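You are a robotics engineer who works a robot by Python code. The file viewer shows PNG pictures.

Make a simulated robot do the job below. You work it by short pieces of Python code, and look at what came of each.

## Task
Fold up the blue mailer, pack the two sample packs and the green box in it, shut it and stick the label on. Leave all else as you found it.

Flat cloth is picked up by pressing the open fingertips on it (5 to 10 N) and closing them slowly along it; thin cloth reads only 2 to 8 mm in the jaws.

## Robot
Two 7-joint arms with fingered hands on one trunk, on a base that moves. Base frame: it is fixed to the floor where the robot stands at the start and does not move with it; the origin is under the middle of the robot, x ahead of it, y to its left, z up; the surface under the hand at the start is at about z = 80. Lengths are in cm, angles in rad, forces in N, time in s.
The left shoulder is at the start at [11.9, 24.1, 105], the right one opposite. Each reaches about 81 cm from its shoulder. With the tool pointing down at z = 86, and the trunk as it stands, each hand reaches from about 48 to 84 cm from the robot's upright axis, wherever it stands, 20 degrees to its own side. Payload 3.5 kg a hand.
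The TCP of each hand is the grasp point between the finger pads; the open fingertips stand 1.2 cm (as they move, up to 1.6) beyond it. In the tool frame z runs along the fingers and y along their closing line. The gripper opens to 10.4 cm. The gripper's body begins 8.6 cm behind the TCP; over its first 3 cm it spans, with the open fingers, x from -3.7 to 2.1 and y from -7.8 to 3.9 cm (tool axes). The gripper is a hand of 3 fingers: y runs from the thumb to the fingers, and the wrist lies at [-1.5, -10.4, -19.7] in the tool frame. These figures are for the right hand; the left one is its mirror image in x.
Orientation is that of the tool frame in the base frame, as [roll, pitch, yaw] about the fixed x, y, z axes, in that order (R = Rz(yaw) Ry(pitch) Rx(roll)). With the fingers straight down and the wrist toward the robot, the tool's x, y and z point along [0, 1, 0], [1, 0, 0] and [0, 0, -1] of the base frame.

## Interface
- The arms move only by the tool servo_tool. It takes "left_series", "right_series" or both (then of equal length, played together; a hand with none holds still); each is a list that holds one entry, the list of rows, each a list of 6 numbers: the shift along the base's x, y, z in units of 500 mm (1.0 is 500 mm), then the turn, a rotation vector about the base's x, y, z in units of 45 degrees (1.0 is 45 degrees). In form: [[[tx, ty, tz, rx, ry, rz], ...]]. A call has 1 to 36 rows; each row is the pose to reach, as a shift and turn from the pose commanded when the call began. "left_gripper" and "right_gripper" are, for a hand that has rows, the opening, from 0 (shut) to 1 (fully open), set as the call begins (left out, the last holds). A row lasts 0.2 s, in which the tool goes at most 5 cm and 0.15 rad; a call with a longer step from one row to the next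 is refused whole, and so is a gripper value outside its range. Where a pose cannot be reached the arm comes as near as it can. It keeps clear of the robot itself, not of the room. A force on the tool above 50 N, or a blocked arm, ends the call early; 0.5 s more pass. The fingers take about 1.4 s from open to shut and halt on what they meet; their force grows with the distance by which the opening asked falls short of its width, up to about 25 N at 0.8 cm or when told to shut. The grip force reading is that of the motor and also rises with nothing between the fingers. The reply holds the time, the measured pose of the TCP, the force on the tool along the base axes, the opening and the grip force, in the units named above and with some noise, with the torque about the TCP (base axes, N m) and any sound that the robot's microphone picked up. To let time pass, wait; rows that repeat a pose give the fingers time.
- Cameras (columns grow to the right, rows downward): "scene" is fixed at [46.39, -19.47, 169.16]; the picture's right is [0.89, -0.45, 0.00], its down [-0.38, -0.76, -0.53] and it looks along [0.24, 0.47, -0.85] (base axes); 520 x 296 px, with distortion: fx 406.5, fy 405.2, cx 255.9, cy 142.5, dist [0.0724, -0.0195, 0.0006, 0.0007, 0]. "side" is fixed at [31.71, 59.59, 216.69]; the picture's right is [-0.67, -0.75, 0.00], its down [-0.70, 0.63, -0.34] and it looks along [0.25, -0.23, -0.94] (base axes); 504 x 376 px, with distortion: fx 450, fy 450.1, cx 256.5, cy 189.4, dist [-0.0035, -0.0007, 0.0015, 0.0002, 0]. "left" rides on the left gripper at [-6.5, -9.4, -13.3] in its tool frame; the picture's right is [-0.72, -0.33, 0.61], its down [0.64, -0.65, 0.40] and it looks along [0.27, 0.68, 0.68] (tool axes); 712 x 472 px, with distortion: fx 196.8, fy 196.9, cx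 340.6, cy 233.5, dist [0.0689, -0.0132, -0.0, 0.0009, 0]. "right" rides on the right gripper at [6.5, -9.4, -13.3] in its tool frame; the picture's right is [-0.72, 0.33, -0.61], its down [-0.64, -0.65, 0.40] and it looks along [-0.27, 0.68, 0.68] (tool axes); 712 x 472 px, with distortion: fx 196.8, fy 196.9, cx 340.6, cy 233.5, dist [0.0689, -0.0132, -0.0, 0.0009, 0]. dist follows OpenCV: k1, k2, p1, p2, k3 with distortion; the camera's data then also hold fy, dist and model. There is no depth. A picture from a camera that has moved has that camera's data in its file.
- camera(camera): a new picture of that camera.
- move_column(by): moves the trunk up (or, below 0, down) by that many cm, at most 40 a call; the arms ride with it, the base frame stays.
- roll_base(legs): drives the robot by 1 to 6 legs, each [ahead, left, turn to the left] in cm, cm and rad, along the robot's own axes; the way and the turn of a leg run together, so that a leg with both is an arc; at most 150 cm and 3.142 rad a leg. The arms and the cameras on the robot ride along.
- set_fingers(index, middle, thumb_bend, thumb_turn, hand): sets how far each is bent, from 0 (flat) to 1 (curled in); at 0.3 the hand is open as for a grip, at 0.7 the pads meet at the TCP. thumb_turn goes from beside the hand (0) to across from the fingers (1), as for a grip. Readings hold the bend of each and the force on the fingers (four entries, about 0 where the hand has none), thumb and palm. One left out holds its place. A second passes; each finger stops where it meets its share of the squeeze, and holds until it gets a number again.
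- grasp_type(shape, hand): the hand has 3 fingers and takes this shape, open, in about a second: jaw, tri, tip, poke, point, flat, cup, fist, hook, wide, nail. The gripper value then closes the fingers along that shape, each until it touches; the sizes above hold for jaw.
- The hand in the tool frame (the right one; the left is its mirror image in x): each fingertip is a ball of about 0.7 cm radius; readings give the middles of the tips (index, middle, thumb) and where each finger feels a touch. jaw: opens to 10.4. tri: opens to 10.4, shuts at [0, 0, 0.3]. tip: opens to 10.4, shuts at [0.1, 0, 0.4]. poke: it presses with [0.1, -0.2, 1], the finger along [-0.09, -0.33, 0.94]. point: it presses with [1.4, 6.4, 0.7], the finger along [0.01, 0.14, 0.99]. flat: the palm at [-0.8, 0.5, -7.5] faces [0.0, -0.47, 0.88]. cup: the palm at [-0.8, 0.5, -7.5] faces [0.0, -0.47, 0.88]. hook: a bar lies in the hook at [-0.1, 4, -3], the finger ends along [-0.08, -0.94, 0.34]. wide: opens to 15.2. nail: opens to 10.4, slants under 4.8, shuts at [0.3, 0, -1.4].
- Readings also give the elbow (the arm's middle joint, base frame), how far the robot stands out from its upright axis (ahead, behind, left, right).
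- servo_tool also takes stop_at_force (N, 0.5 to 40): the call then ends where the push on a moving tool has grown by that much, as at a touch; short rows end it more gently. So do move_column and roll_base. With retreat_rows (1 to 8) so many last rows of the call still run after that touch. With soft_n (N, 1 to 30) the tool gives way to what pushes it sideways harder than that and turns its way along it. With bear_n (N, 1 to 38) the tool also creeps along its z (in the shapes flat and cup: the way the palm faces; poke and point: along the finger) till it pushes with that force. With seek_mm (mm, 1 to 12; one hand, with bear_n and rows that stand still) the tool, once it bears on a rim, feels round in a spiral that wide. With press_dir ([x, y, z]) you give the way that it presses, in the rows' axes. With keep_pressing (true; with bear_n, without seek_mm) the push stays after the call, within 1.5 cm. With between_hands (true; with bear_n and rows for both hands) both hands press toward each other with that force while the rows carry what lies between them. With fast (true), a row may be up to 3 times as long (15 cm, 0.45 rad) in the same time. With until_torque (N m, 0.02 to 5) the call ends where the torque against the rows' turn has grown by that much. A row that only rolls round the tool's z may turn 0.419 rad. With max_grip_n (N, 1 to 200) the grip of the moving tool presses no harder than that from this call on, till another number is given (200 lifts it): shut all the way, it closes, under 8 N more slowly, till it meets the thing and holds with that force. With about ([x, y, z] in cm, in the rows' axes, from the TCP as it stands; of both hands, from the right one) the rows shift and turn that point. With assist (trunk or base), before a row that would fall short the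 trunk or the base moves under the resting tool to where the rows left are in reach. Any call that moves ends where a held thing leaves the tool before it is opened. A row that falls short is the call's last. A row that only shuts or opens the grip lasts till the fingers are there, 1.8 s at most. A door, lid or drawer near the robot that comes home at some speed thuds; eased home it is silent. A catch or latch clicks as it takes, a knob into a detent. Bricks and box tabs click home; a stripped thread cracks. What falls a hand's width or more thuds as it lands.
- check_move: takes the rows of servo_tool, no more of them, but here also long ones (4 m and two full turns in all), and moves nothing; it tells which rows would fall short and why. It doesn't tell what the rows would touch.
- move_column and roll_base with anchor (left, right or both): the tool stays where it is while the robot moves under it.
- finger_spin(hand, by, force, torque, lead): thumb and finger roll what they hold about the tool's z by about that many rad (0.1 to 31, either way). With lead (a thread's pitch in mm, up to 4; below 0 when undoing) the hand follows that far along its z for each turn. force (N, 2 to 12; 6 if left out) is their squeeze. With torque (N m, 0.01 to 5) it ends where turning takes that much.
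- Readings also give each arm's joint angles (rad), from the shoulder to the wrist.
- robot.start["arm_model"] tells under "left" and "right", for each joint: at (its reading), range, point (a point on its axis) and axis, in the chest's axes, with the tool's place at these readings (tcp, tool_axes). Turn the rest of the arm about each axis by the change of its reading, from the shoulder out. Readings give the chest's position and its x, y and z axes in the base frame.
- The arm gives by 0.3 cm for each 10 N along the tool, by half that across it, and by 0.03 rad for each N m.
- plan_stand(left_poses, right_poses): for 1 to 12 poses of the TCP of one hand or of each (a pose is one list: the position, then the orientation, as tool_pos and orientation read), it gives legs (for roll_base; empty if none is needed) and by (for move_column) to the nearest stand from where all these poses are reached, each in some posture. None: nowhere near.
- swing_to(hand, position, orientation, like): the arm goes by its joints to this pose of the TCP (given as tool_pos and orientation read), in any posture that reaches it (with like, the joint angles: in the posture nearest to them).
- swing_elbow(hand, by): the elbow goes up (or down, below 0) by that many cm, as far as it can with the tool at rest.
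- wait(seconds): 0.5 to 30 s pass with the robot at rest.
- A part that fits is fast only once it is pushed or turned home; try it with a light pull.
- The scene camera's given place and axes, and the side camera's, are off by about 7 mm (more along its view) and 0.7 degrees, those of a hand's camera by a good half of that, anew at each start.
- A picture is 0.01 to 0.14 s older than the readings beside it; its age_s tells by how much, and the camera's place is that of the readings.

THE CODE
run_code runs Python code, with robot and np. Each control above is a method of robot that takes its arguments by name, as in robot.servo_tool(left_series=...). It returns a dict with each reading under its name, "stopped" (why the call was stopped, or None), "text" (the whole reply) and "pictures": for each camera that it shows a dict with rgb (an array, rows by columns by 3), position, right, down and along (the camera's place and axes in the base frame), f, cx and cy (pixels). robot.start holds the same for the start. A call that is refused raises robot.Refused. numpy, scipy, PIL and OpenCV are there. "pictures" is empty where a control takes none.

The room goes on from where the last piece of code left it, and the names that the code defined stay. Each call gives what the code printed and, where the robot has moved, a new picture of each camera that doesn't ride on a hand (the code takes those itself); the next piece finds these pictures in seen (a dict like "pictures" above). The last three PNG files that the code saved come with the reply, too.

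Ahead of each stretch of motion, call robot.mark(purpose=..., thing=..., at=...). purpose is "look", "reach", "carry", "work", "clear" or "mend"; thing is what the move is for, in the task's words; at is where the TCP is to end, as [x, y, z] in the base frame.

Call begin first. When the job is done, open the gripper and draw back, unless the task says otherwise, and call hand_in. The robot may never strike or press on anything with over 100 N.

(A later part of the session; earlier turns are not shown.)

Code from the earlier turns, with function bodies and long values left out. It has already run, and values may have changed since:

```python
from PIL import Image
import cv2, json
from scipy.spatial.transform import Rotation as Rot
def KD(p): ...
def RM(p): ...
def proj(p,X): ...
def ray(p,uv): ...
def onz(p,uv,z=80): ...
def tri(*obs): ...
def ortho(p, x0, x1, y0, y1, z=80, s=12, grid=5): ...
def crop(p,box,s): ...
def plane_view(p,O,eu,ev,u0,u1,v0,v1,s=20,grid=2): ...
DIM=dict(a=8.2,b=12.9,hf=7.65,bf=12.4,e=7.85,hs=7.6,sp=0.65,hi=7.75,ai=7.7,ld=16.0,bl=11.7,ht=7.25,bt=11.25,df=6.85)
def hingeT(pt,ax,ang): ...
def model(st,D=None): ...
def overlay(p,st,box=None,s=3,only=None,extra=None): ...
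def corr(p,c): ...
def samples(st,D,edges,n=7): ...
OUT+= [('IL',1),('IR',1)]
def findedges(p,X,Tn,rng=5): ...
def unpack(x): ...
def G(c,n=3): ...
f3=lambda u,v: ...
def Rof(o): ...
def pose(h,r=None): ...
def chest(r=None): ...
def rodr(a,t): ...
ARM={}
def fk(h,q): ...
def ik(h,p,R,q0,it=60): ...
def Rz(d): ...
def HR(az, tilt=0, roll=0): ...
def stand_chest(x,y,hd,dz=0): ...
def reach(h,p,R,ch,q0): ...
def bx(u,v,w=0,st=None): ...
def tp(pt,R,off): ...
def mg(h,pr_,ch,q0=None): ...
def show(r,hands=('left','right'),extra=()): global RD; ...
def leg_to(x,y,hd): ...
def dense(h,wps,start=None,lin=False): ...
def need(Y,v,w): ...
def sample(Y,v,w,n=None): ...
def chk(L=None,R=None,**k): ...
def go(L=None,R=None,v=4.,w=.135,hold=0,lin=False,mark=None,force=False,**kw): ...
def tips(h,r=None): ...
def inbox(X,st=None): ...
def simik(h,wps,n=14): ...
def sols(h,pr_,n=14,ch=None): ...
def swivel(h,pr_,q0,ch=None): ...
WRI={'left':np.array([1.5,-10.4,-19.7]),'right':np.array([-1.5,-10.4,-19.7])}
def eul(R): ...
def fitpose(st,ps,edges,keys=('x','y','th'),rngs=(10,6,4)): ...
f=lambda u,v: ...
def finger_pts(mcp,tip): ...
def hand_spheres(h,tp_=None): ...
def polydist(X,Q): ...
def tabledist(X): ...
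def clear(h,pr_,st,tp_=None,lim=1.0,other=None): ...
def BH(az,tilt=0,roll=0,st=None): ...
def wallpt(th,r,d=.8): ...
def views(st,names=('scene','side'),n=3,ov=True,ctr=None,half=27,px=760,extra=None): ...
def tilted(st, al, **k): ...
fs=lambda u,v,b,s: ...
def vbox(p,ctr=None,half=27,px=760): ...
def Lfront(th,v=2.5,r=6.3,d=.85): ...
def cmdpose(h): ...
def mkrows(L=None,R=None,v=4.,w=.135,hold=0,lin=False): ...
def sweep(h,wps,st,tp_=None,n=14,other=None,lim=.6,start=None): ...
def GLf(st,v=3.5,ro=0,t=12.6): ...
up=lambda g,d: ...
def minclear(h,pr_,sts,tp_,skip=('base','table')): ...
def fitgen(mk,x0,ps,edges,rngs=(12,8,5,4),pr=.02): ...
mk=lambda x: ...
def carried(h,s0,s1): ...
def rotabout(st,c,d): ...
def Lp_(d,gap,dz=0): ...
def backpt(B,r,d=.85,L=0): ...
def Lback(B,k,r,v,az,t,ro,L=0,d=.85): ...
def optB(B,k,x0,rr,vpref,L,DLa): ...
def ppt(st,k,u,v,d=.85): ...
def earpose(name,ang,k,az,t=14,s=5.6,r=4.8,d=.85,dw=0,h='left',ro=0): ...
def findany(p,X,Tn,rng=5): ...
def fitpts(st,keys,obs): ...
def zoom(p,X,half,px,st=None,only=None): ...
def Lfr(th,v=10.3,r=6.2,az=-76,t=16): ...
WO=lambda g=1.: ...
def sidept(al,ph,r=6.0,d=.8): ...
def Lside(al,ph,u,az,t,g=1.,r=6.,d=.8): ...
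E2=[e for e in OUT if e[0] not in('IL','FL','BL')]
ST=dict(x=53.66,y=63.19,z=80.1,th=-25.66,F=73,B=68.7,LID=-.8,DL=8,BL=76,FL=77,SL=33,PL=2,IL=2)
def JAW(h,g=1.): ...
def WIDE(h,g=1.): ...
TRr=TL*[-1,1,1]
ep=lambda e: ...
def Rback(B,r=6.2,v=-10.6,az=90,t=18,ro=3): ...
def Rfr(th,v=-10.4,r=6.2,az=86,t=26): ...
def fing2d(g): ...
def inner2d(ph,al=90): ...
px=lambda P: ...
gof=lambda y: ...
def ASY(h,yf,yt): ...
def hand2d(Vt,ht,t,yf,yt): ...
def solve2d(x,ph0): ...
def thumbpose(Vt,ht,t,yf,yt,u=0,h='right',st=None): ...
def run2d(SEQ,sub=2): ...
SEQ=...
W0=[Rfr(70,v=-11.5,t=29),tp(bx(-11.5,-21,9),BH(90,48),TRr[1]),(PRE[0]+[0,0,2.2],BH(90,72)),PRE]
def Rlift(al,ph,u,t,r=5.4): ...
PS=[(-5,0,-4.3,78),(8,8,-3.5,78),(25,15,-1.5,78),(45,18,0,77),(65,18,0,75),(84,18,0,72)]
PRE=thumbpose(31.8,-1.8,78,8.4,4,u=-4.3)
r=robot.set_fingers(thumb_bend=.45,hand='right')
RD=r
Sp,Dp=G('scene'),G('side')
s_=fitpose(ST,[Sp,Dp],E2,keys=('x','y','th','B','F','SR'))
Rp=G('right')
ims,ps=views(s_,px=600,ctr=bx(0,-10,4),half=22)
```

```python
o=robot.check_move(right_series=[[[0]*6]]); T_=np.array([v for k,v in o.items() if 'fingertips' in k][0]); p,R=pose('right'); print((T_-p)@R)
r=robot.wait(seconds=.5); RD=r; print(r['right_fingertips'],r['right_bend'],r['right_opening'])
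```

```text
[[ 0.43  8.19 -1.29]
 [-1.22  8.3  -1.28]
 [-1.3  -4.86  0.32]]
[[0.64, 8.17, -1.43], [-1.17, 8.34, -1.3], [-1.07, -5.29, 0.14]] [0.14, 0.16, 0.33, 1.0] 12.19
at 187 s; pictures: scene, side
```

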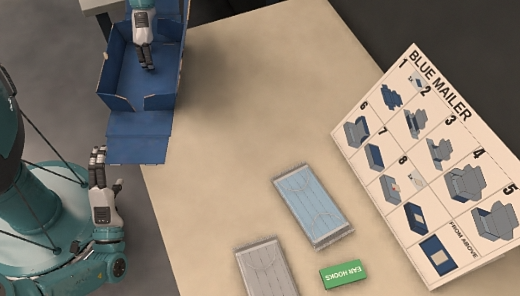

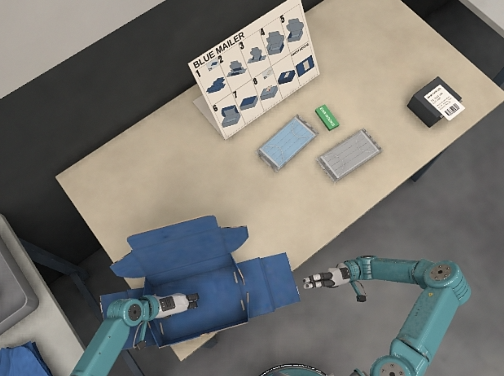

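```python
SEQ=[(13.7,6.0,68,8.25,5.2),(13.7,4.6,60.5,8.25,5.2),(13.7,3.6,54.5,8.25,5.2),(13.7,2.4,49.5,8.25,5.2),(13.7,1.3,46,8.25,5.2),(13.7,2.2,34,5.3,5.3),(13.7,3.3,19,4,4)]
run2d(SEQ)
ST.update(x=53.6,y=63.2,th=-26.05,F=79.9,B=75.9)
THB=np.array([-1.07,-5.29,.14])
def TP(Vt,ht,t,u=1.0,thb=None): return tp(bx(u,-Vt,ht),BH(90,t),THB if thb is None else thb)
PS=[(8,8,-2.5,78),(25,15,-.5,78),(45,18,1,77),(65,18,1,75),(80,16,1,73)]
WR=[TP(27.2,-1.7,78,u=-3.5)]+[TP(*sidept(al,ph,5.2),t,u) for al,ph,u,t in PS]
print(clear('right',WR[0],ST,lim=1.5))
go(None,WR,v=1.5,w=.1,hold=2,mark=('work','right side wall of the blue mailer'))
print(inbox(tips('right')))
Sp,Dp=G('scene'),G('side'); Rp=G('right'); s_=dict(ST,SR=80,PR=8,IR=8,BR=80,FR=80)
ims,ps=views(s_,px=600,ctr=bx(0,-10,7),half=17); Image.fromarray(np.hstack(ims+[cv2.resize(overlay(Rp,s_,(100,0,572,472),s=1.5),(600,600))])).save('a.png')
```

```text
[13.7   6.   68.    8.25  5.2 ] phi 4.0 seg 1.5 r 7.7 gap 2.31 gamma 72 Mb/Mphi 1.8 1.2 [ 9.91 19.06]
[13.7   5.3  64.25  8.25  5.2 ] phi 4.0 seg 1.3 r 7.7 gap 1.40 gamma 77 Mb/Mphi 1.7 1.2 [ 9.06 18.08]
[13.7   4.6  60.5   8.25  5.2 ] phi 4.0 seg 0.9 r 7.7 gap 0.51 gamma 64 Mb/Mphi 1.9 1.5 [ 8.23 17.05]
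[13.7   4.1  57.5   8.25  5.2 ] phi 8.5 seg 1.1 r 7.7 gap 0.00 gamma 81 Mb/Mphi 1.1 0.3 [ 7.59 16.25]
[13.7   3.6  54.5   8.25  5.2 ] phi 24.5 seg 1.7 r 7.7 gap 0.01 gamma 65 Mb/Mphi 1.0 -2.0 [ 6.96 15.41]
[13.7   3.   52.    8.25  5.2 ] phi 40.0 seg 2.5 r 7.7 gap 0.01 gamma 73 Mb/Mphi -0.4 -5.7 [ 6.45 14.51]
[13.7   2.4  49.5   8.25  5.2 ] phi 52.0 seg 2.8 r 7.7 gap 0.02 gamma 61 Mb/Mphi 0.2 -2.9 [ 5.96 13.58]
[13.7   1.85 47.75  8.25  5.2 ] phi 60.0 seg 3.0 r 7.7 gap 0.01 gamma 49 Mb/Mphi 0.5 -0.7 [ 5.62 12.79]
[13.7   1.3  46.    8.25  5.2 ] phi 67.0 seg 3.0 r 7.7 gap 0.04 gamma 32 Mb/Mphi 0.8 0.2 [ 5.29 11.99]
[13.7   1.75 40.    6.78  5.25] phi 83.5 seg 3.0 r 7.7 gap 0.04 gamma 17 Mb/Mphi 0.8 0.4 [4.63 9.78]
[13.7  2.2 34.   5.3  5.3] phi 96.0 seg 3.0 r 7.6 gap 0.04 gamma 0 Mb/Mphi 0.9 0.5 [4.78 8.07]
[13.7   2.75 26.5   4.65  4.65] phi 106.0 seg 3.0 r 7.2 gap 0.05 gamma 0 Mb/Mphi 0.7 0.3 [5.25 6.83]
[13.7  3.3 19.   4.   4. ] phi 115.5 seg 3.0 r 6.6 gap 0.01 gamma -0 Mb/Mphi 0.5 0.1 [6.02 5.82]
{'IR:thumb': -0.2}
t=191.5 stopped=None
 right p=[47.82, 51.39, 98.75] F=[-0.6, -1.3, 1.3] T=[-0.04, 0.06, -0.04] open=12.44 ff=[0.0, 0.0, 0.1, 0.0, 0.9, 0.0] q=[ 1.81  0.98 -1.9   2.02  0.98  0.72  0.42]
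  left_mean force: [-1.45, -0.99, 22.02]
  left_still pressing with: 22
  left_touch: [[-1.04, 3.79, 1.09], [0.81, 3.51, 1.13], [-0.42, -3.61, 1.13]]
  right_mean force: [-0.68, -0.78, -0.19]
  right_touch: [None, None, [-0.91, -5.35, 0.69]]
  right joints allow a turn about the tool's z of: [1.222, -4.363]
[[ -0.63 -12.16  26.89]
 [  1.18 -11.99  27.01]
 [  0.89 -14.7   13.41]]
at 191 s; pictures: scene, side, a.png
```

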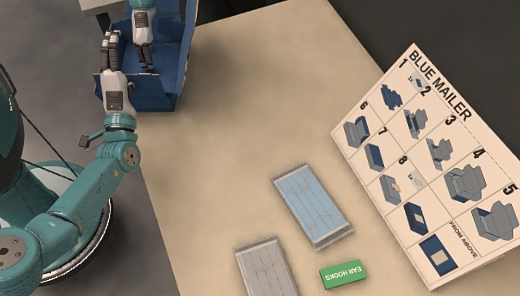

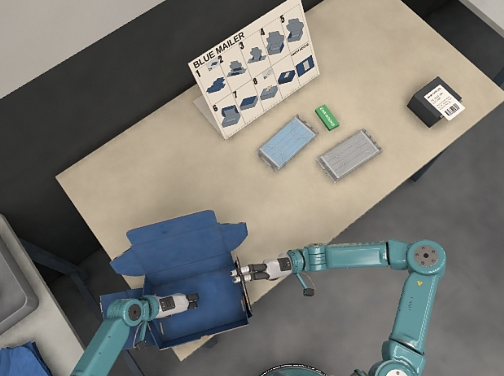

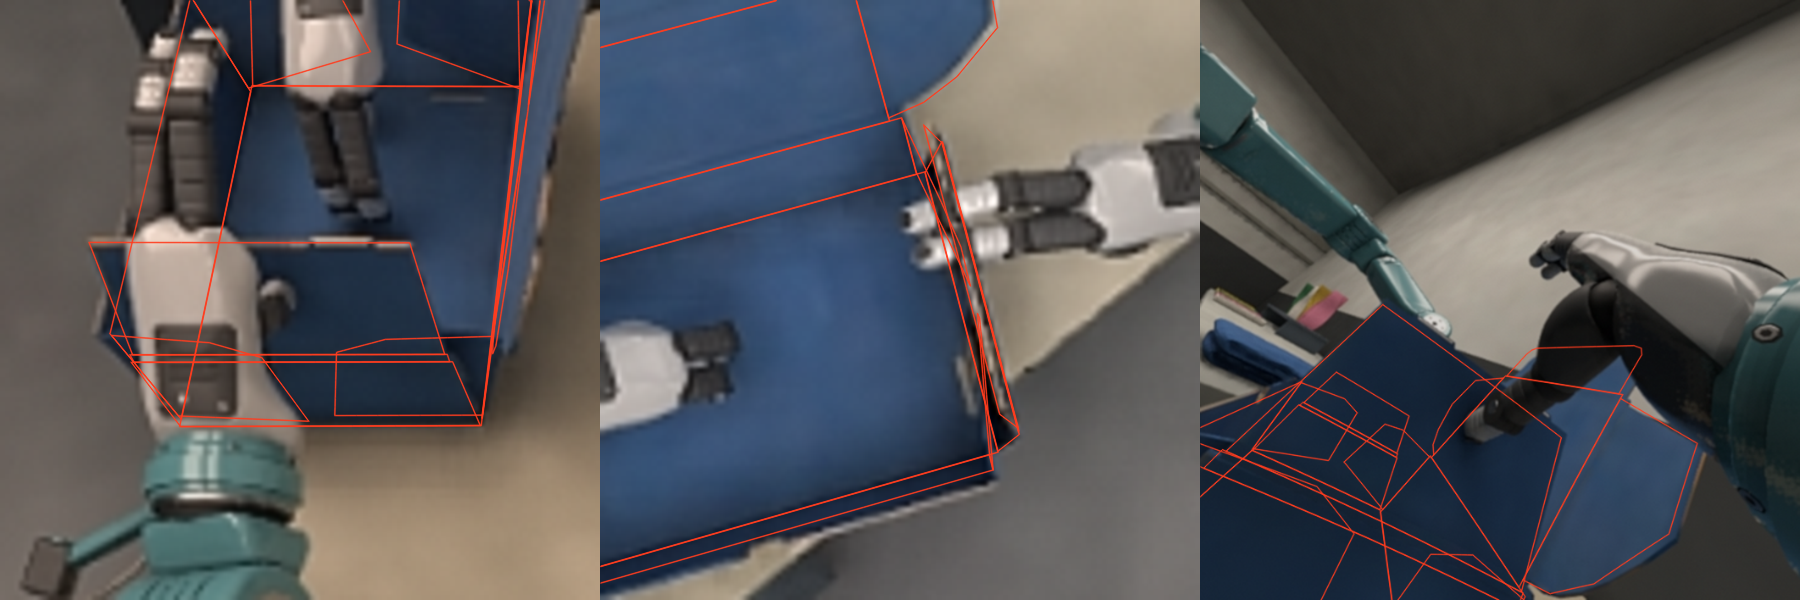

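```python
E4=[e for e in OUT if e[0] in('F','T','DL','DR')]
s_=fitpose(dict(s_,F=75,B=73),[Sp,Dp,Rp],E4,keys=('B','F'),rngs=(8,5,4))
Lp=G('left')
Image.fromarray(np.hstack([zoom(Dp,bx(0,0,5),22,700,s_),cv2.resize(overlay(Lp,s_,(0,0,712,472),s=1.5),(1056,700))])).save('a.png')
```

```text
n [16, 44, 7] med 0.49 {'x': 53.6, 'y': 63.2, 'z': 80.1, 'th': -26.05, 'F': 73.1, 'B': 72.62, 'LID': -0.8, 'DL': 8, 'BL': 76, 'FL': 77, 'SL': 33, 'PL': 2, 'IL': 2, 'BR': 80, 'FR': 80, 'SR': 80, 'PR': 8, 'IR': 8}
at 191 s; pictures: a.png
```

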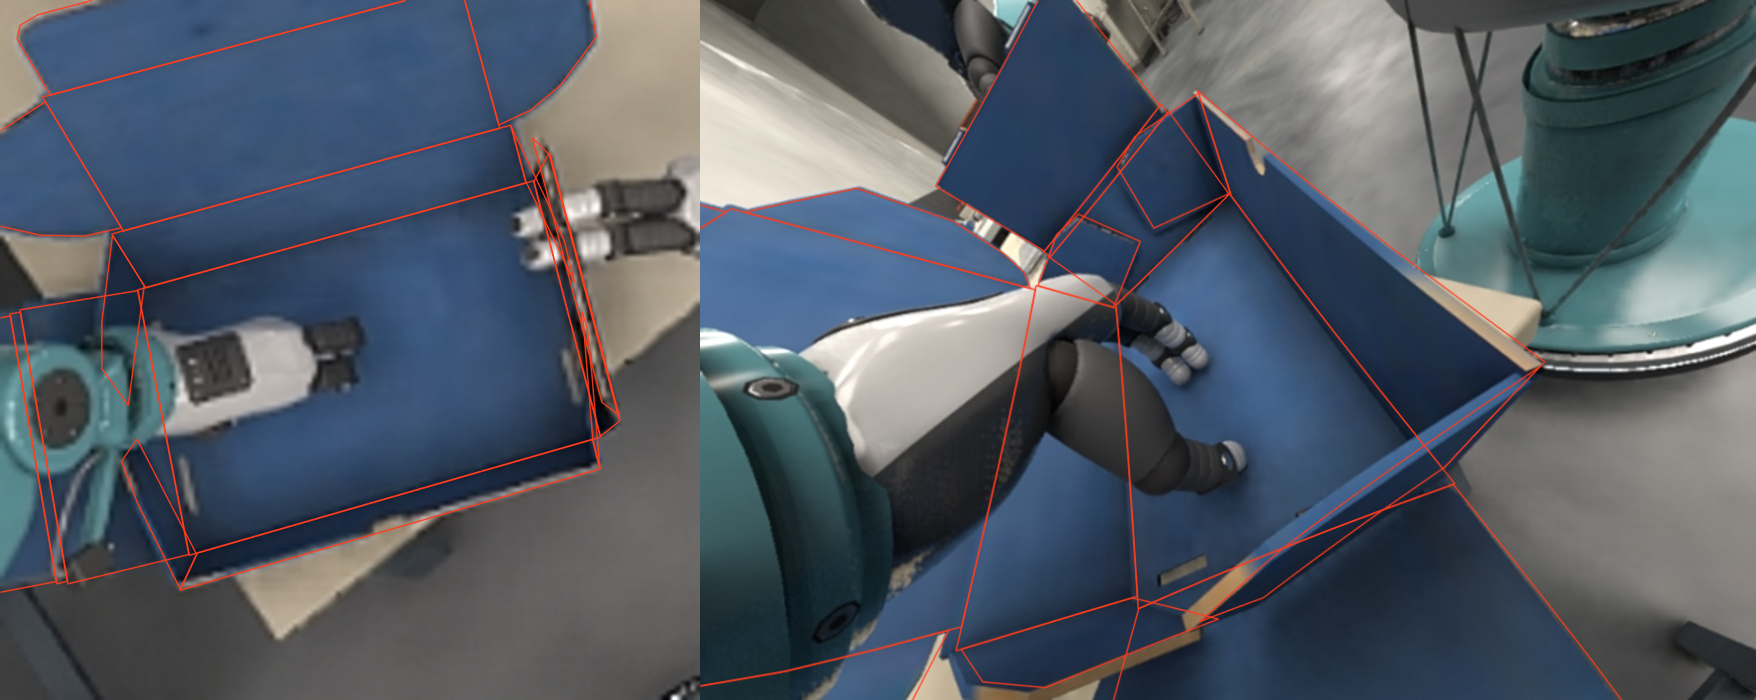

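```python
ST.update(F=73.1,B=72.6)
WR=[TP(14.0,9.5,71)]+[TP(*x[:3]) for x in SEQ[:4]]
go(None,WR,v=.9,w=.05,hold=2,mark=('work','right side wall of the blue mailer'))
print(inbox(tips('right')))
def look(st,ctr,half=14,names=('scene','side','left','right'),px=450,ov=True,only=None):
    ps=[G(c) for c in names]; hf=lambda c:half*(1.0 if c in('scene','side') else 1.1)
    rows=[np.hstack([zoom(p,ctr,hf(c),px,s,only) for c,p in zip(names,ps)]) for s in((None,st) if ov else (None,))]
    Image.fromarray(np.vstack(rows)).save('a.png'); return ps
ps=look(dict(ST,SR=90,PR=26,IR=26,BR=92,FR=92),bx(0,-10,7))
```

```text
t=195.5 stopped=None
 right p=[49.01, 53.73, 86.76] F=[-0.3, -1.9, 5.7] T=[-0.18, 0.16, -0.05] open=12.79 ff=[4.4, 0.0, 0.0, 0.1, 2.7, 0.0] q=[ 1.86  0.84 -2.05  1.96  0.88  0.42  0.45]
  left_mean force: [-1.11, -0.95, 22.0]
  left_still pressing with: 22
  left_touch: [[-1.02, 3.83, 1.11], [0.82, 3.49, 1.11], [-0.37, -3.65, 1.08]]
  right_mean force: [-0.03, -2.48, 5.48]
  right_touch: [[0.83, 5.86, -4.99], None, [-0.99, -5.2, 0.36]]
  right joints allow a turn about the tool's z of: [0.175, -3.665]
[[ -0.47  -6.37  14.1 ]
 [  1.24  -6.1   13.84]
 [  1.09 -14.33   2.27]]
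at 196 s; pictures: scene, side, a.png
```

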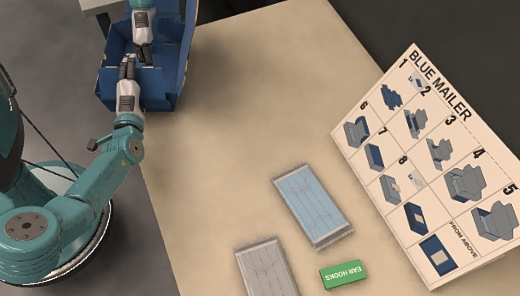

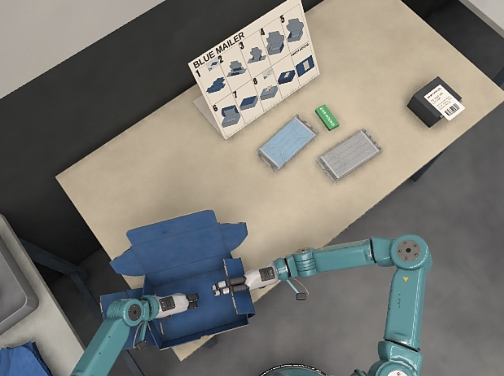

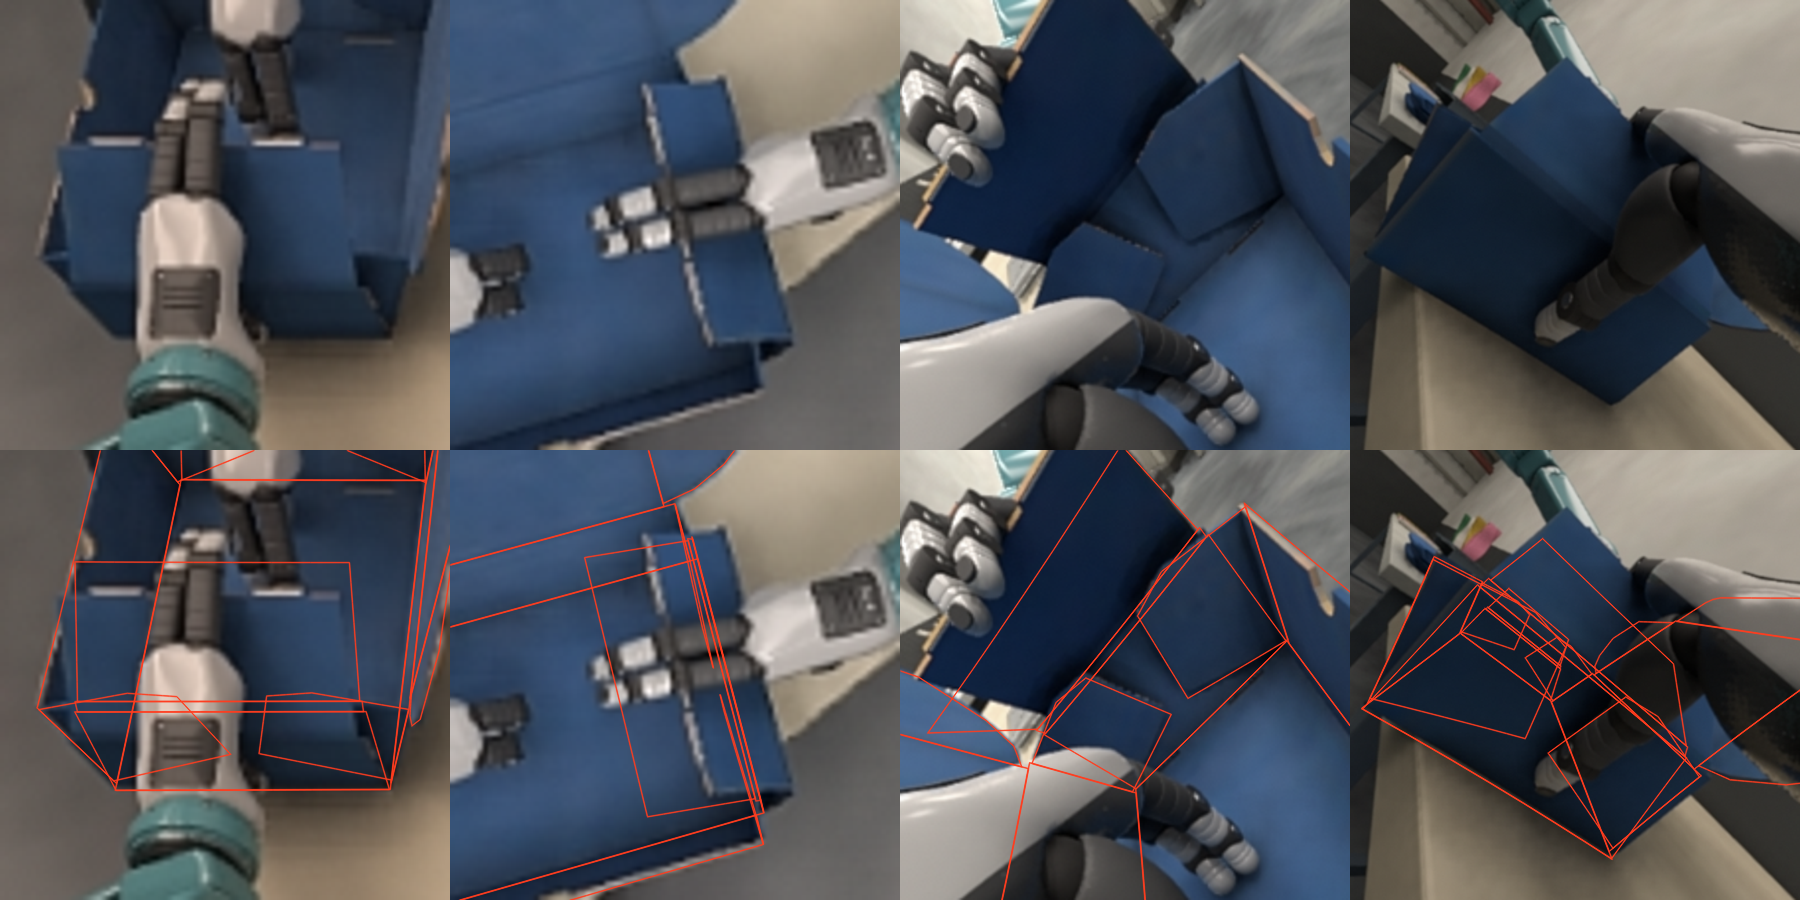

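```python
def unz(p,X,half,px,u,v):
    uv=proj(p,X)[0]; hw=max(int(half*p['f']/np.linalg.norm(X-p['position'])),4); s=px/(2*hw); return np.array([int(uv[0])-hw+(u+.5)/s-.5,int(uv[1])-hw+(v+.5)/s-.5])
X=bx(0,-10,7); Sp,Dp,Lp,Rp=ps
U=lambda p,u,v,hf=14:unz(p,X,hf,450,u%450,v)
obs=[(Dp,'IR',2,U(Dp,646,90)),(Dp,'IR',1,U(Dp,712,345)),(Dp,'SR',2,U(Dp,725,78)),(Dp,'SR',1,U(Dp,791,340)),(Sp,'IR',1,U(Sp,62,147)),(Sp,'IR',2,U(Sp,338,148)),(Rp,'IR',1,U(Rp,1563,60,15.4)),(Rp,'SR',1,U(Rp,1476,128,15.4)),(Lp,'IR',2,U(Lp,917,228,15.4))]
s_=fitpts(dict(ST,SR=78,PR=25,IR=25),('SR','PR','IR'),obs); W,_=model(s_); print(inbox(W['IR']))
```

```text
{'SR': 80.4, 'PR': -46.5, 'IR': 91.1} rms 1.61
[[ -7.88 -14.71   7.86]
 [ -7.58 -10.27  14.19]
 [  7.58 -10.27  14.19]
 [  7.88 -14.71   7.86]]
at 196 s; pictures: none, as the robot has not moved
```

```python
ST.update(SR=77,PR=23,IR=24,BR=84,FR=84,F=73,B=72.6)
def HS(h='left',twist=8,down=0,st=None,yaw=0):
    sv=1 if h=='left' else -1
    z=np.array([0,-sv*np.cos(np.radians(down)),-np.sin(np.radians(down))]); y=np.array([1.,0,0]); R=np.array([np.cross(y,z),y,z]).T
    R=Rot.from_rotvec(np.array([0,-1.,0])*np.radians(twist)).as_matrix()@R   # fingers up, thumb down
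    return Rz((st or ST)['th']+yaw)@R
RL=HS(twist=6.5); g=.60; TW=WIDE('left',g)
def Lear(h): return (bx(0,11.6,h),RL)
for h_ in(10.2,9.7,9.4): print(h_,inbox(Lear(h_)[0]+TW@RL.T),clear('left',Lear(h_),ST,TW,lim=.7))
st2=dict(ST,F=90,B=90,SL=12,FL=80,BL=80); print(clear('left',Lear(8.5),st2,WIDE('left',.36),lim=1.2)); print(Lear(8.5)[0]+RL@WRI['left'])
p0,R0_=cmdpose('left')
W0=[(p0+[0,0,2.5],R0_),(bx(0,7.5,10),Rot.from_rotvec(.33*Rot.from_matrix(RL@R0_.T).as_rotvec()).as_matrix()@R0_),(bx(0,11,14.5),Rot.from_rotvec(.85*Rot.from_matrix(RL@R0_.T).as_rotvec()).as_matrix()@R0_),Lear(11.2)]
sweep('left',W0,ST,TW,lim=1,other=pose('right'),n=30); chk(W0); q=simik('left',W0); sols('left',Lear(9));
```

```text
10.2 [[ 5.22 11.25 11.4 ]
 [ 5.41 11.25  9.71]
 [-5.37 11.37  9.59]] {'FL:thumb': 0.7, 'BL:middle': 0.7, 'IL:palm': -1.0, 'IL:wrist': -2.7}
9.7 [[ 5.22 11.25 10.9 ]
 [ 5.41 11.25  9.21]
 [-5.37 11.37  9.09]] {'FL:thumb': 0.2, 'BL:middle': 0.2, 'IL:palm': -1.4, 'IL:wrist': -2.4}
9.4 [[ 5.22 11.25 10.6 ]
 [ 5.41 11.25  8.91]
 [-5.37 11.37  8.79]] {'FL:thumb': -0.1, 'BL:middle': -0.1, 'IL:palm': -1.7, 'IL:wrist': -2.1}
{'FL:thumb': 0.2, 'BL:middle': 0.0, 'IL:wrist': -2.1}
[58.21 95.78 85.93]
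sweep left {'IL:wrist': (-3.2, np.float64(1.0)), 'IL:palm': (-0.2, np.float64(1.0))}
18 rows: left hand would fall short: row 9, 10, 11, 12, 13, 14, 15, 16, 17, 18 (row 9: joint 1, 5 at its end (1 is at the shoulder); short by 0.7 cm and 0.105 rad; another posture of the arm reaches the last pose; with assist the robot looks for a place from which the rows are in reach)
left fingertips at the last pose, as now bent (base frame): [[61.7, 71.8, 92.4], [61.9, 71.8, 90.7], [55.6, 74.9, 91.0]]
left end q [-1.15  1.89  1.44  1.63  2.86 -0.73 -0.71] err 28.7 elbow [ 36.88 111.69 106.64] wrist [ 61.29  98.01 106.85]
    [ 0.54  0.41  0.16  1.59  1.91 -1.28  0.25] 0.72 elbow [31.12 97.31 79.51]
    [ 1.33  1.16 -1.51  1.59  0.32  0.81  2.38] 0.62 elbow [ 37.32 110.29  98.18]
    [ 0.55  0.36  0.22  1.59 -1.29  1.34 -2.87] 0.13 elbow [31.19 95.97 79.08]
    [ 1.67  1.14 -1.97  1.59 -2.56 -0.87 -0.94] 0.30 elbow [ 39.04 109.58 101.49]
at 196 s; pictures: scene, side
```

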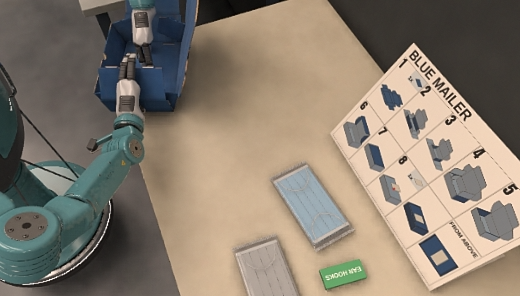

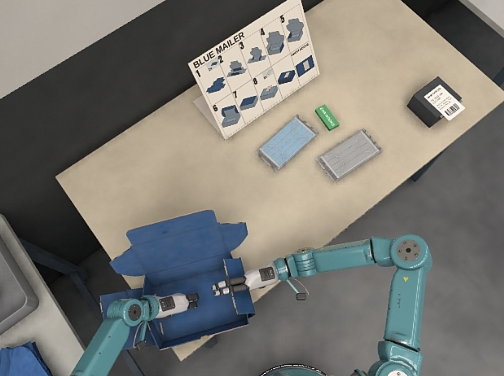

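```python
import inspect, time
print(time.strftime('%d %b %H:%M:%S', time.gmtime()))
print(ST); print(DIM)
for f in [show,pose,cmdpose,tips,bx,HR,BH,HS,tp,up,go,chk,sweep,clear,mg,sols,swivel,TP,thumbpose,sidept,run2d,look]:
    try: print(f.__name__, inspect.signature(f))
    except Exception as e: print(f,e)
look(ST)
```

```text
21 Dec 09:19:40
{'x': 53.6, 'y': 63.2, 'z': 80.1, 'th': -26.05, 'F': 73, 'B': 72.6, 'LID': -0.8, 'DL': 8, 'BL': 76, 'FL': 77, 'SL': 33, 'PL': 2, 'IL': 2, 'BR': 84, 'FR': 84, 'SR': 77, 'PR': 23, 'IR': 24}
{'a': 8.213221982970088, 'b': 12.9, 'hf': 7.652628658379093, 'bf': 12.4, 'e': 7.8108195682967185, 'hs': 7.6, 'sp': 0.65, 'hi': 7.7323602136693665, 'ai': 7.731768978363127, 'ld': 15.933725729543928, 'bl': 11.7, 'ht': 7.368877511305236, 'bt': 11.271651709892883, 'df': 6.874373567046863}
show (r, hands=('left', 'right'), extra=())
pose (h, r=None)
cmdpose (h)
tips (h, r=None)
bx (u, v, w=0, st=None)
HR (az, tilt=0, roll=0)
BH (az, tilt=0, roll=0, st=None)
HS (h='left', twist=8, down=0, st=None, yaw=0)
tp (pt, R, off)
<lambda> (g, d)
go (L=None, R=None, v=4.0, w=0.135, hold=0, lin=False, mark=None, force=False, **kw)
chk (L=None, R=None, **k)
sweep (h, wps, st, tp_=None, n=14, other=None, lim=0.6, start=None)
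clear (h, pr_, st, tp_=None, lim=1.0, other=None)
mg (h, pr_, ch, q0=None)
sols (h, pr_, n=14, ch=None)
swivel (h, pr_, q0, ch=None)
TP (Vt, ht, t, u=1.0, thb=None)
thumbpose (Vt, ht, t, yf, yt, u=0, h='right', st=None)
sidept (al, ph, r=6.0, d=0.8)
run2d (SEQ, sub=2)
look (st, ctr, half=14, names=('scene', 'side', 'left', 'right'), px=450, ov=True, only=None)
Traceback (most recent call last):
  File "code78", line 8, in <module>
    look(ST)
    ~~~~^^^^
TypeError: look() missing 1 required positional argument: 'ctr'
at 196 s; pictures: none, as the robot has not moved
```

```python
look(ST,bx(0,0,5),half=22)
```

```text
at 196 s; pictures: a.png
```

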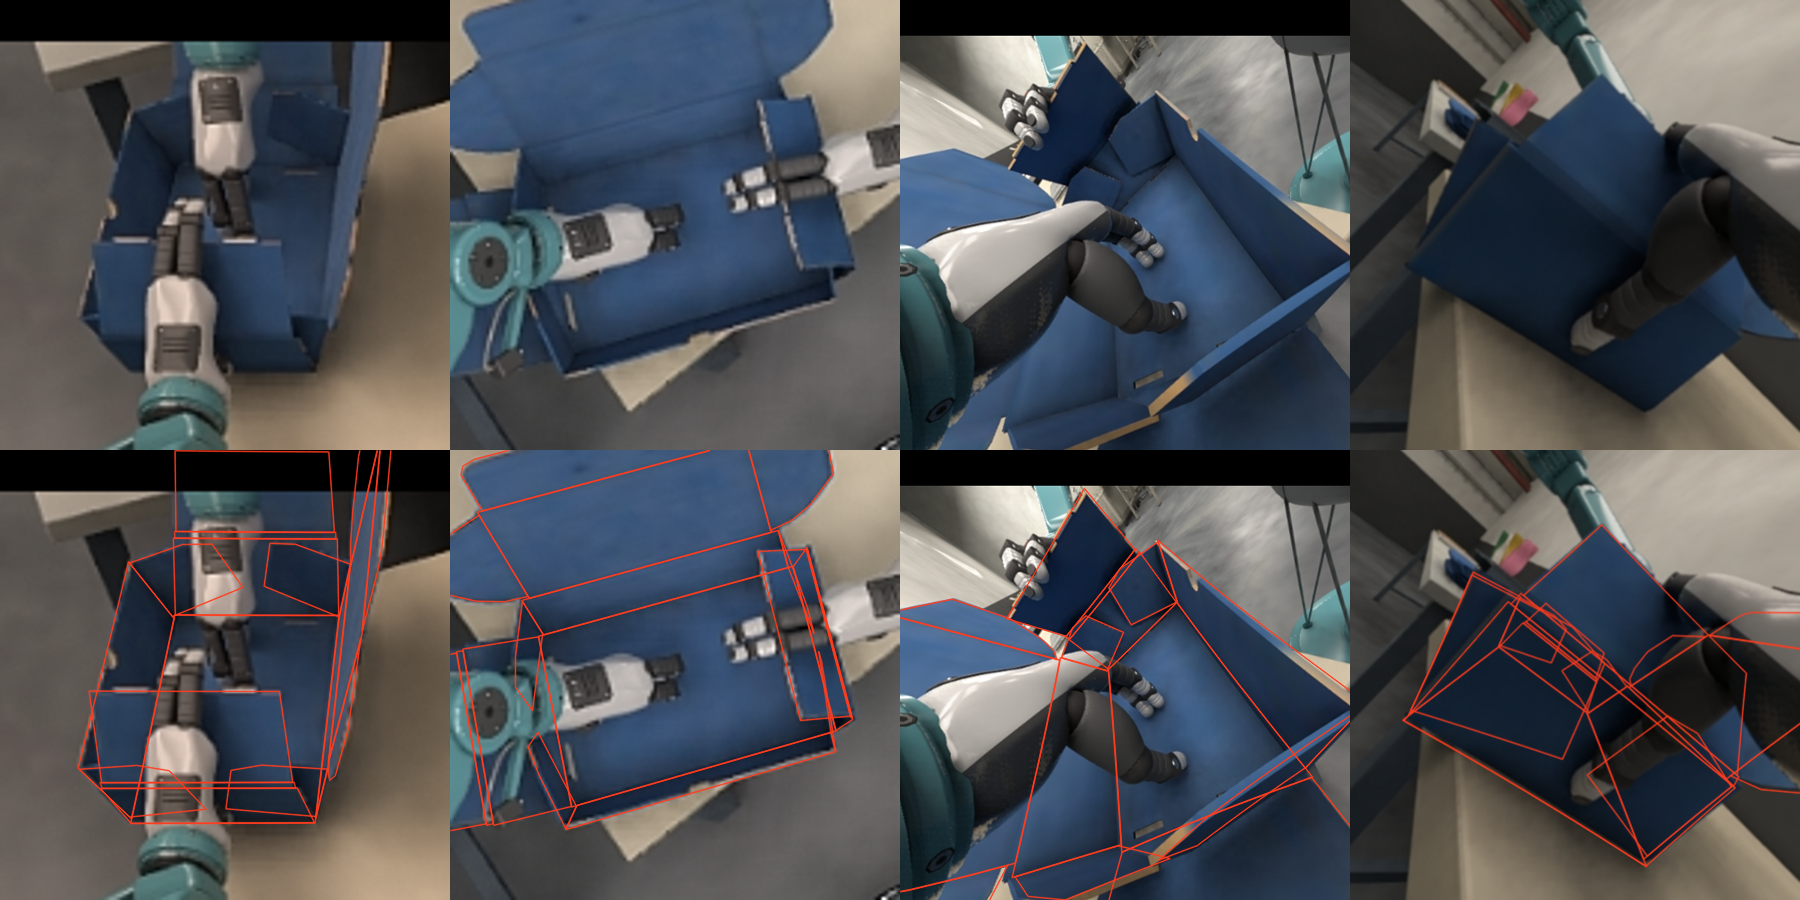

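```python
show(RD)
print(ARM['left']['lo'],ARM['left']['hi'])
print('Lear'); s1=sols('left',Lear(9),n=30)
print('swivel'); swivel('left',Lear(9),np.array([0.54,0.41,0.16,1.59,1.91,-1.28,0.25]))
print('roll pose'); s2=sols('left',thumbpose(13.7,3,55,6,5,0,'left'),n=30)
print('roll pose 0'); s3=sols('left',thumbpose(13.7,3,0,2,2,0,'left'),n=30)
```

```text
t=195.5 stopped=None
 left p=[55.85, 68.45, 81.48] F=[-1.0, -1.1, 22.3] T=[0.08, 0.08, 0.03] open=5.49 ff=[6.9, 2.6, 0.0, 0.0, 12.4, 0.1] q=[-0.96  2.44  0.95  1.66  2.48 -0.81 -1.23]
 right p=[49.01, 53.73, 86.76] F=[-0.3, -1.9, 5.7] T=[-0.18, 0.16, -0.05] open=12.79 ff=[4.4, 0.0, 0.0, 0.1, 2.7, 0.0] q=[ 1.86  0.84 -2.05  1.96  0.88  0.42  0.45]
  left_mean force: [-1.11, -0.95, 22.0]
  left_still pressing with: 22
  left_touch: [[-1.02, 3.83, 1.11], [0.82, 3.49, 1.11], [-0.37, -3.65, 1.08]]
  right_mean force: [-0.03, -2.48, 5.48]
  right_touch: [[0.83, 5.86, -4.99], None, [-0.99, -5.2, 0.36]]
  right joints allow a turn about the tool's z of: [0.175, -3.665]
[-1.15 -0.4  -2.57  0.03 -2.86 -2.01 -3.  ] [2.97 2.57 2.57 2.51 2.86 2.01 3.  ]
Lear
    [ 0.53  0.47  0.1   1.59  1.97 -1.22  0.23] 0.78 elbow [31.09 98.84 80.12]
    [ 1.32  1.16 -1.5   1.59  0.32  0.81  2.39] 0.62 elbow [ 37.28 110.3   98.09]
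    [ 1.67  1.14 -1.97  1.59 -2.56 -0.87 -0.94] 0.30 elbow [ 39.04 109.58 101.48]
    [ 0.55  0.38  0.19  1.59 -1.26  1.31 -2.88] 0.12 elbow [31.14 96.7  79.3 ]
    [-1.01  2.25  0.41  1.59  1.08  1.15  1.9 ] 0.14 elbow [ 43.24 104.86 108.28]
swivel
    [ 0.65  0.94 -0.49  1.59  2.67 -0.84 -0.18] elbow [ 32.91 107.82  87.9 ]
    [ 0.56  0.77 -0.23  1.59  2.37 -0.95  0.02] elbow [ 31.74 104.75  84.09]
    [ 0.53  0.56  0.01  1.59  2.08 -1.13  0.18] elbow [31.09 99.96 80.65]
    [ 0.57  0.28  0.3   1.59  1.76 -1.42  0.29] elbow [31.23 95.1  78.84]
    [ 0.68  0.05  0.54  1.59  1.52 -1.69  0.31] elbow [32.36 88.54 78.38]
    [ 0.82 -0.14  0.8   1.59  1.28 -1.94  0.26] elbow [34.36 82.56 80.  ]
roll pose
    [ 1.07  0.56 -0.39  1.02  2.31 -1.77 -1.43] 0.23 elbow [42.01 97.33 88.83]
    [ 1.31  0.77 -1.07  1.02 -0.35  1.61  1.46] 0.40 elbow [ 43.3  101.17  94.36]
    [ 1.82  0.75 -2.15  1.02 -2.8  -1.61 -2.08] 0.06 elbow [ 45.96 100.23 103.04]
roll pose 0
    [ 2.36 -0.32  2.51  1.49  1.27  1.5   0.52] 0.05 elbow [ 42.37  73.66 117.62]
    [ 1.72  0.84 -1.44  1.49 -1.06  1.33  1.94] 0.68 elbow [ 44.93 102.22 102.74]
    [-0.89  2.42  0.85  1.49 -0.5   1.03  1.62] 0.14 elbow [ 45.15  99.84 112.95]
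    [ 1.56  0.81 -1.2   1.49  1.95 -1.44 -1.15] 0.57 elbow [ 44.73 101.74  99.78]
    [-1.    2.36  1.04  1.49  2.48 -1.09 -1.42] 0.15 elbow [ 45.17 100.99 110.59]
at 196 s; pictures: none, as the robot has not moved
```

```python
def jpath(h,qa,qb,st,tp_=None,n=11,other=None,lim=4):
    ch=chest(); P=[]
    for s in np.linspace(0,1,n):
        q=qa*(1-s)+qb*s; pp,RR,pts,axs=fk(h,q); p=ch[0]+ch[1]@pp; R=ch[1]@RR; P.append(p)
        c=clear(h,(p,R),st,tp_,lim=lim,other=other)
        print('%.1f'%s,'tcp',p.round(0),'box',inbox(p,st).round(0),'z',R[:,2].round(1),'wrist',(ch[0]+ch[1]@pts[5]).round(0),'elb',(ch[0]+ch[1]@pts[3]).round(0),{k:v for k,v in sorted(c.items(),key=lambda t:t[1])[:3]})
    P=np.array(P); d=P[-1]-P[0]; t=np.clip((P-P[0])@d/(d@d),0,1); print('max off line',np.linalg.norm(P-P[0]-t[:,None]*d,axis=1).max())
p0,R0=pose('left'); print(inbox(p0,ST))
A=(bx(-1,9,17),R0); qa,e,m_,_=reach('left',*A,chest(),RD['left_joint angles']); print(qa,e)
Bp=(bx(-1,14,17),RL); qb,e,m_,_=reach('left',*Bp,chest(),[1.32,1.16,-1.5,1.59,0.32,0.81,2.39]); print(qb,e)
jpath('left',qa,qb,ST,WIDE('left',.6),other=pose('right'))
print(robot.swing_to.__doc__)
```

```text
[-0.28  5.7   1.38]
[-0.79  2.33  1.21  1.58  2.46 -1.23 -1.06] 6.316470108583691e-05
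[ 1.61  1.3  -1.63  1.7   0.29  0.8   2.57] 3.357447702539481e-05
0.0 tcp [57. 72. 97.] box [-1.  9. 17.] z [ 0. -0. -1.] wrist [ 61.  81. 117.] elb [ 43. 102. 115.] {}
0.1 tcp [64. 80. 98.] box [ 2. 20. 18.] z [ 0.1  0.1 -1. ] wrist [ 61.  88. 118.] elb [ 40. 106. 118.] {}
0.2 tcp [ 70.  89. 100.] box [ 3. 30. 19.] z [ 0.2  0.1 -1. ] wrist [ 60.  96. 119.] elb [ 36. 109. 118.] {}
0.3 tcp [ 73.  97. 101.] box [ 2. 39. 21.] z [ 0.3  0.  -1. ] wrist [ 58. 102. 118.] elb [ 32. 112. 118.] {}
0.4 tcp [ 74. 103. 102.] box [ 1. 45. 22.] z [ 0.4 -0.1 -0.9] wrist [ 56. 108. 115.] elb [ 29. 114. 115.] {}
0.5 tcp [ 75. 106. 101.] box [ 0. 47. 21.] z [ 0.6 -0.3 -0.8] wrist [ 55. 111. 110.] elb [ 27. 116. 112.] {}
0.6 tcp [ 75. 104. 100.] box [ 1. 46. 20.] z [ 0.6 -0.5 -0.6] wrist [ 55. 112. 106.] elb [ 27. 116. 109.] {}
0.7 tcp [74. 98. 99.] box [ 2. 40. 19.] z [ 0.5 -0.7 -0.4] wrist [ 55. 111. 101.] elb [ 28. 116. 106.] {}
0.8 tcp [71. 91. 99.] box [ 3. 32. 19.] z [ 0.3 -0.9 -0.2] wrist [ 56. 107.  97.] elb [ 30. 116. 103.] {}
0.9 tcp [66. 83. 98.] box [ 2. 23. 18.] z [-0.1 -1.  -0.1] wrist [ 57. 103.  95.] elb [ 33. 114. 102.] {}
1.0 tcp [59. 76. 97.] box [-1. 14. 17.] z [-0.4 -0.9 -0. ] wrist [58. 98. 94.] elb [ 36. 113. 103.] {'IL:wrist': 2.1}
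max off line 33.60638146713478
None
at 196 s; pictures: none, as the robot has not moved
```

```python
def offline(h,qa,qb,n=15):
    ch=chest(); P=np.array([ch[0]+ch[1]@fk(h,qa*(1-s)+qb*s)[0] for s in np.linspace(0,1,n)])
    d=P[-1]-P[0]; t=np.clip((P-P[0])@d/(d@d),0,1); return np.linalg.norm(P-P[0]-t[:,None]*d,axis=1).max(), min(P[0,2],P[-1,2])-P[:,2].min()
for va in (9,20,28,34):
  for vb in (14,22,30):
    A=(bx(-1,va,19),R0); qa,e,m_,_=reach('left',*A,chest(),RD['left_joint angles'])
    Bp=(bx(-1,vb,19),RL); qb,e2,m2,_=reach('left',*Bp,chest(),[1.32,1.16,-1.5,1.59,0.32,0.81,2.39])
    print(va,vb,qa.round(2),qb.round(2),round(e+e2,1),np.round(offline('left',qa,qb),1))
ps={c:robot.camera(camera=c)['pictures'][c] for c in('side','scene','left')}
Image.fromarray(ps['side']['rgb']).resize((1008,752),Image.LANCZOS).save('a.png')
Image.fromarray(ps['left']['rgb']).resize((1068,708),Image.LANCZOS).save('b.png')
```

```text
9 14 [-0.77  2.34  1.25  1.55  2.47 -1.28 -1.04] [ 1.68  1.31 -1.66  1.72  0.28  0.78  2.63] 0.0 [34.1  0. ]
9 22 [-0.77  2.34  1.25  1.55  2.47 -1.28 -1.04] [ 1.67  1.3  -1.64  1.42  0.21  1.06  2.73] 0.0 [32.9  0. ]
9 30 [-0.77  2.34  1.25  1.55  2.47 -1.28 -1.04] [ 1.68  1.19 -1.66  0.98  0.21  1.38  2.79] 0.0 [34.3  0. ]
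20 14 [-0.76  2.25  1.15  1.29  2.51 -1.5  -1.31] [ 1.68  1.31 -1.66  1.72  0.28  0.78  2.63] 0.0 [34.3  0.4]
20 22 [-0.76  2.25  1.15  1.29  2.51 -1.5  -1.31] [ 1.67  1.3  -1.64  1.42  0.21  1.06  2.73] 0.0 [38.6  0. ]
20 30 [-0.76  2.25  1.15  1.29  2.51 -1.5  -1.31] [ 1.68  1.19 -1.66  0.98  0.21  1.38  2.79] 0.0 [39.4  0. ]
28 14 [-0.81  2.28  1.14  0.96  2.51 -1.7  -1.54] [ 1.68  1.31 -1.66  1.72  0.28  0.78  2.63] 0.0 [34.7  2.5]
28 22 [-0.81  2.28  1.14  0.96  2.51 -1.7  -1.54] [ 1.67  1.3  -1.64  1.42  0.21  1.06  2.73] 0.0 [40.7  0. ]
28 30 [-0.81  2.28  1.14  0.96  2.51 -1.7  -1.54] [ 1.68  1.19 -1.66  0.98  0.21  1.38  2.79] 0.0 [47.1  0. ]
34 14 [-0.95  2.43  1.26  0.43  2.4  -1.97 -1.78] [ 1.68  1.31 -1.66  1.72  0.28  0.78  2.63] 0.0 [41.6  2.7]
34 22 [-0.95  2.43  1.26  0.43  2.4  -1.97 -1.78] [ 1.67  1.3  -1.64  1.42  0.21  1.06  2.73] 0.0 [47.5  0. ]
34 30 [-0.95  2.43  1.26  0.43  2.4  -1.97 -1.78] [ 1.68  1.19 -1.66  0.98  0.21  1.38  2.79] 0.0 [55.3  0. ]
at 196 s; pictures: a.png, b.png
```

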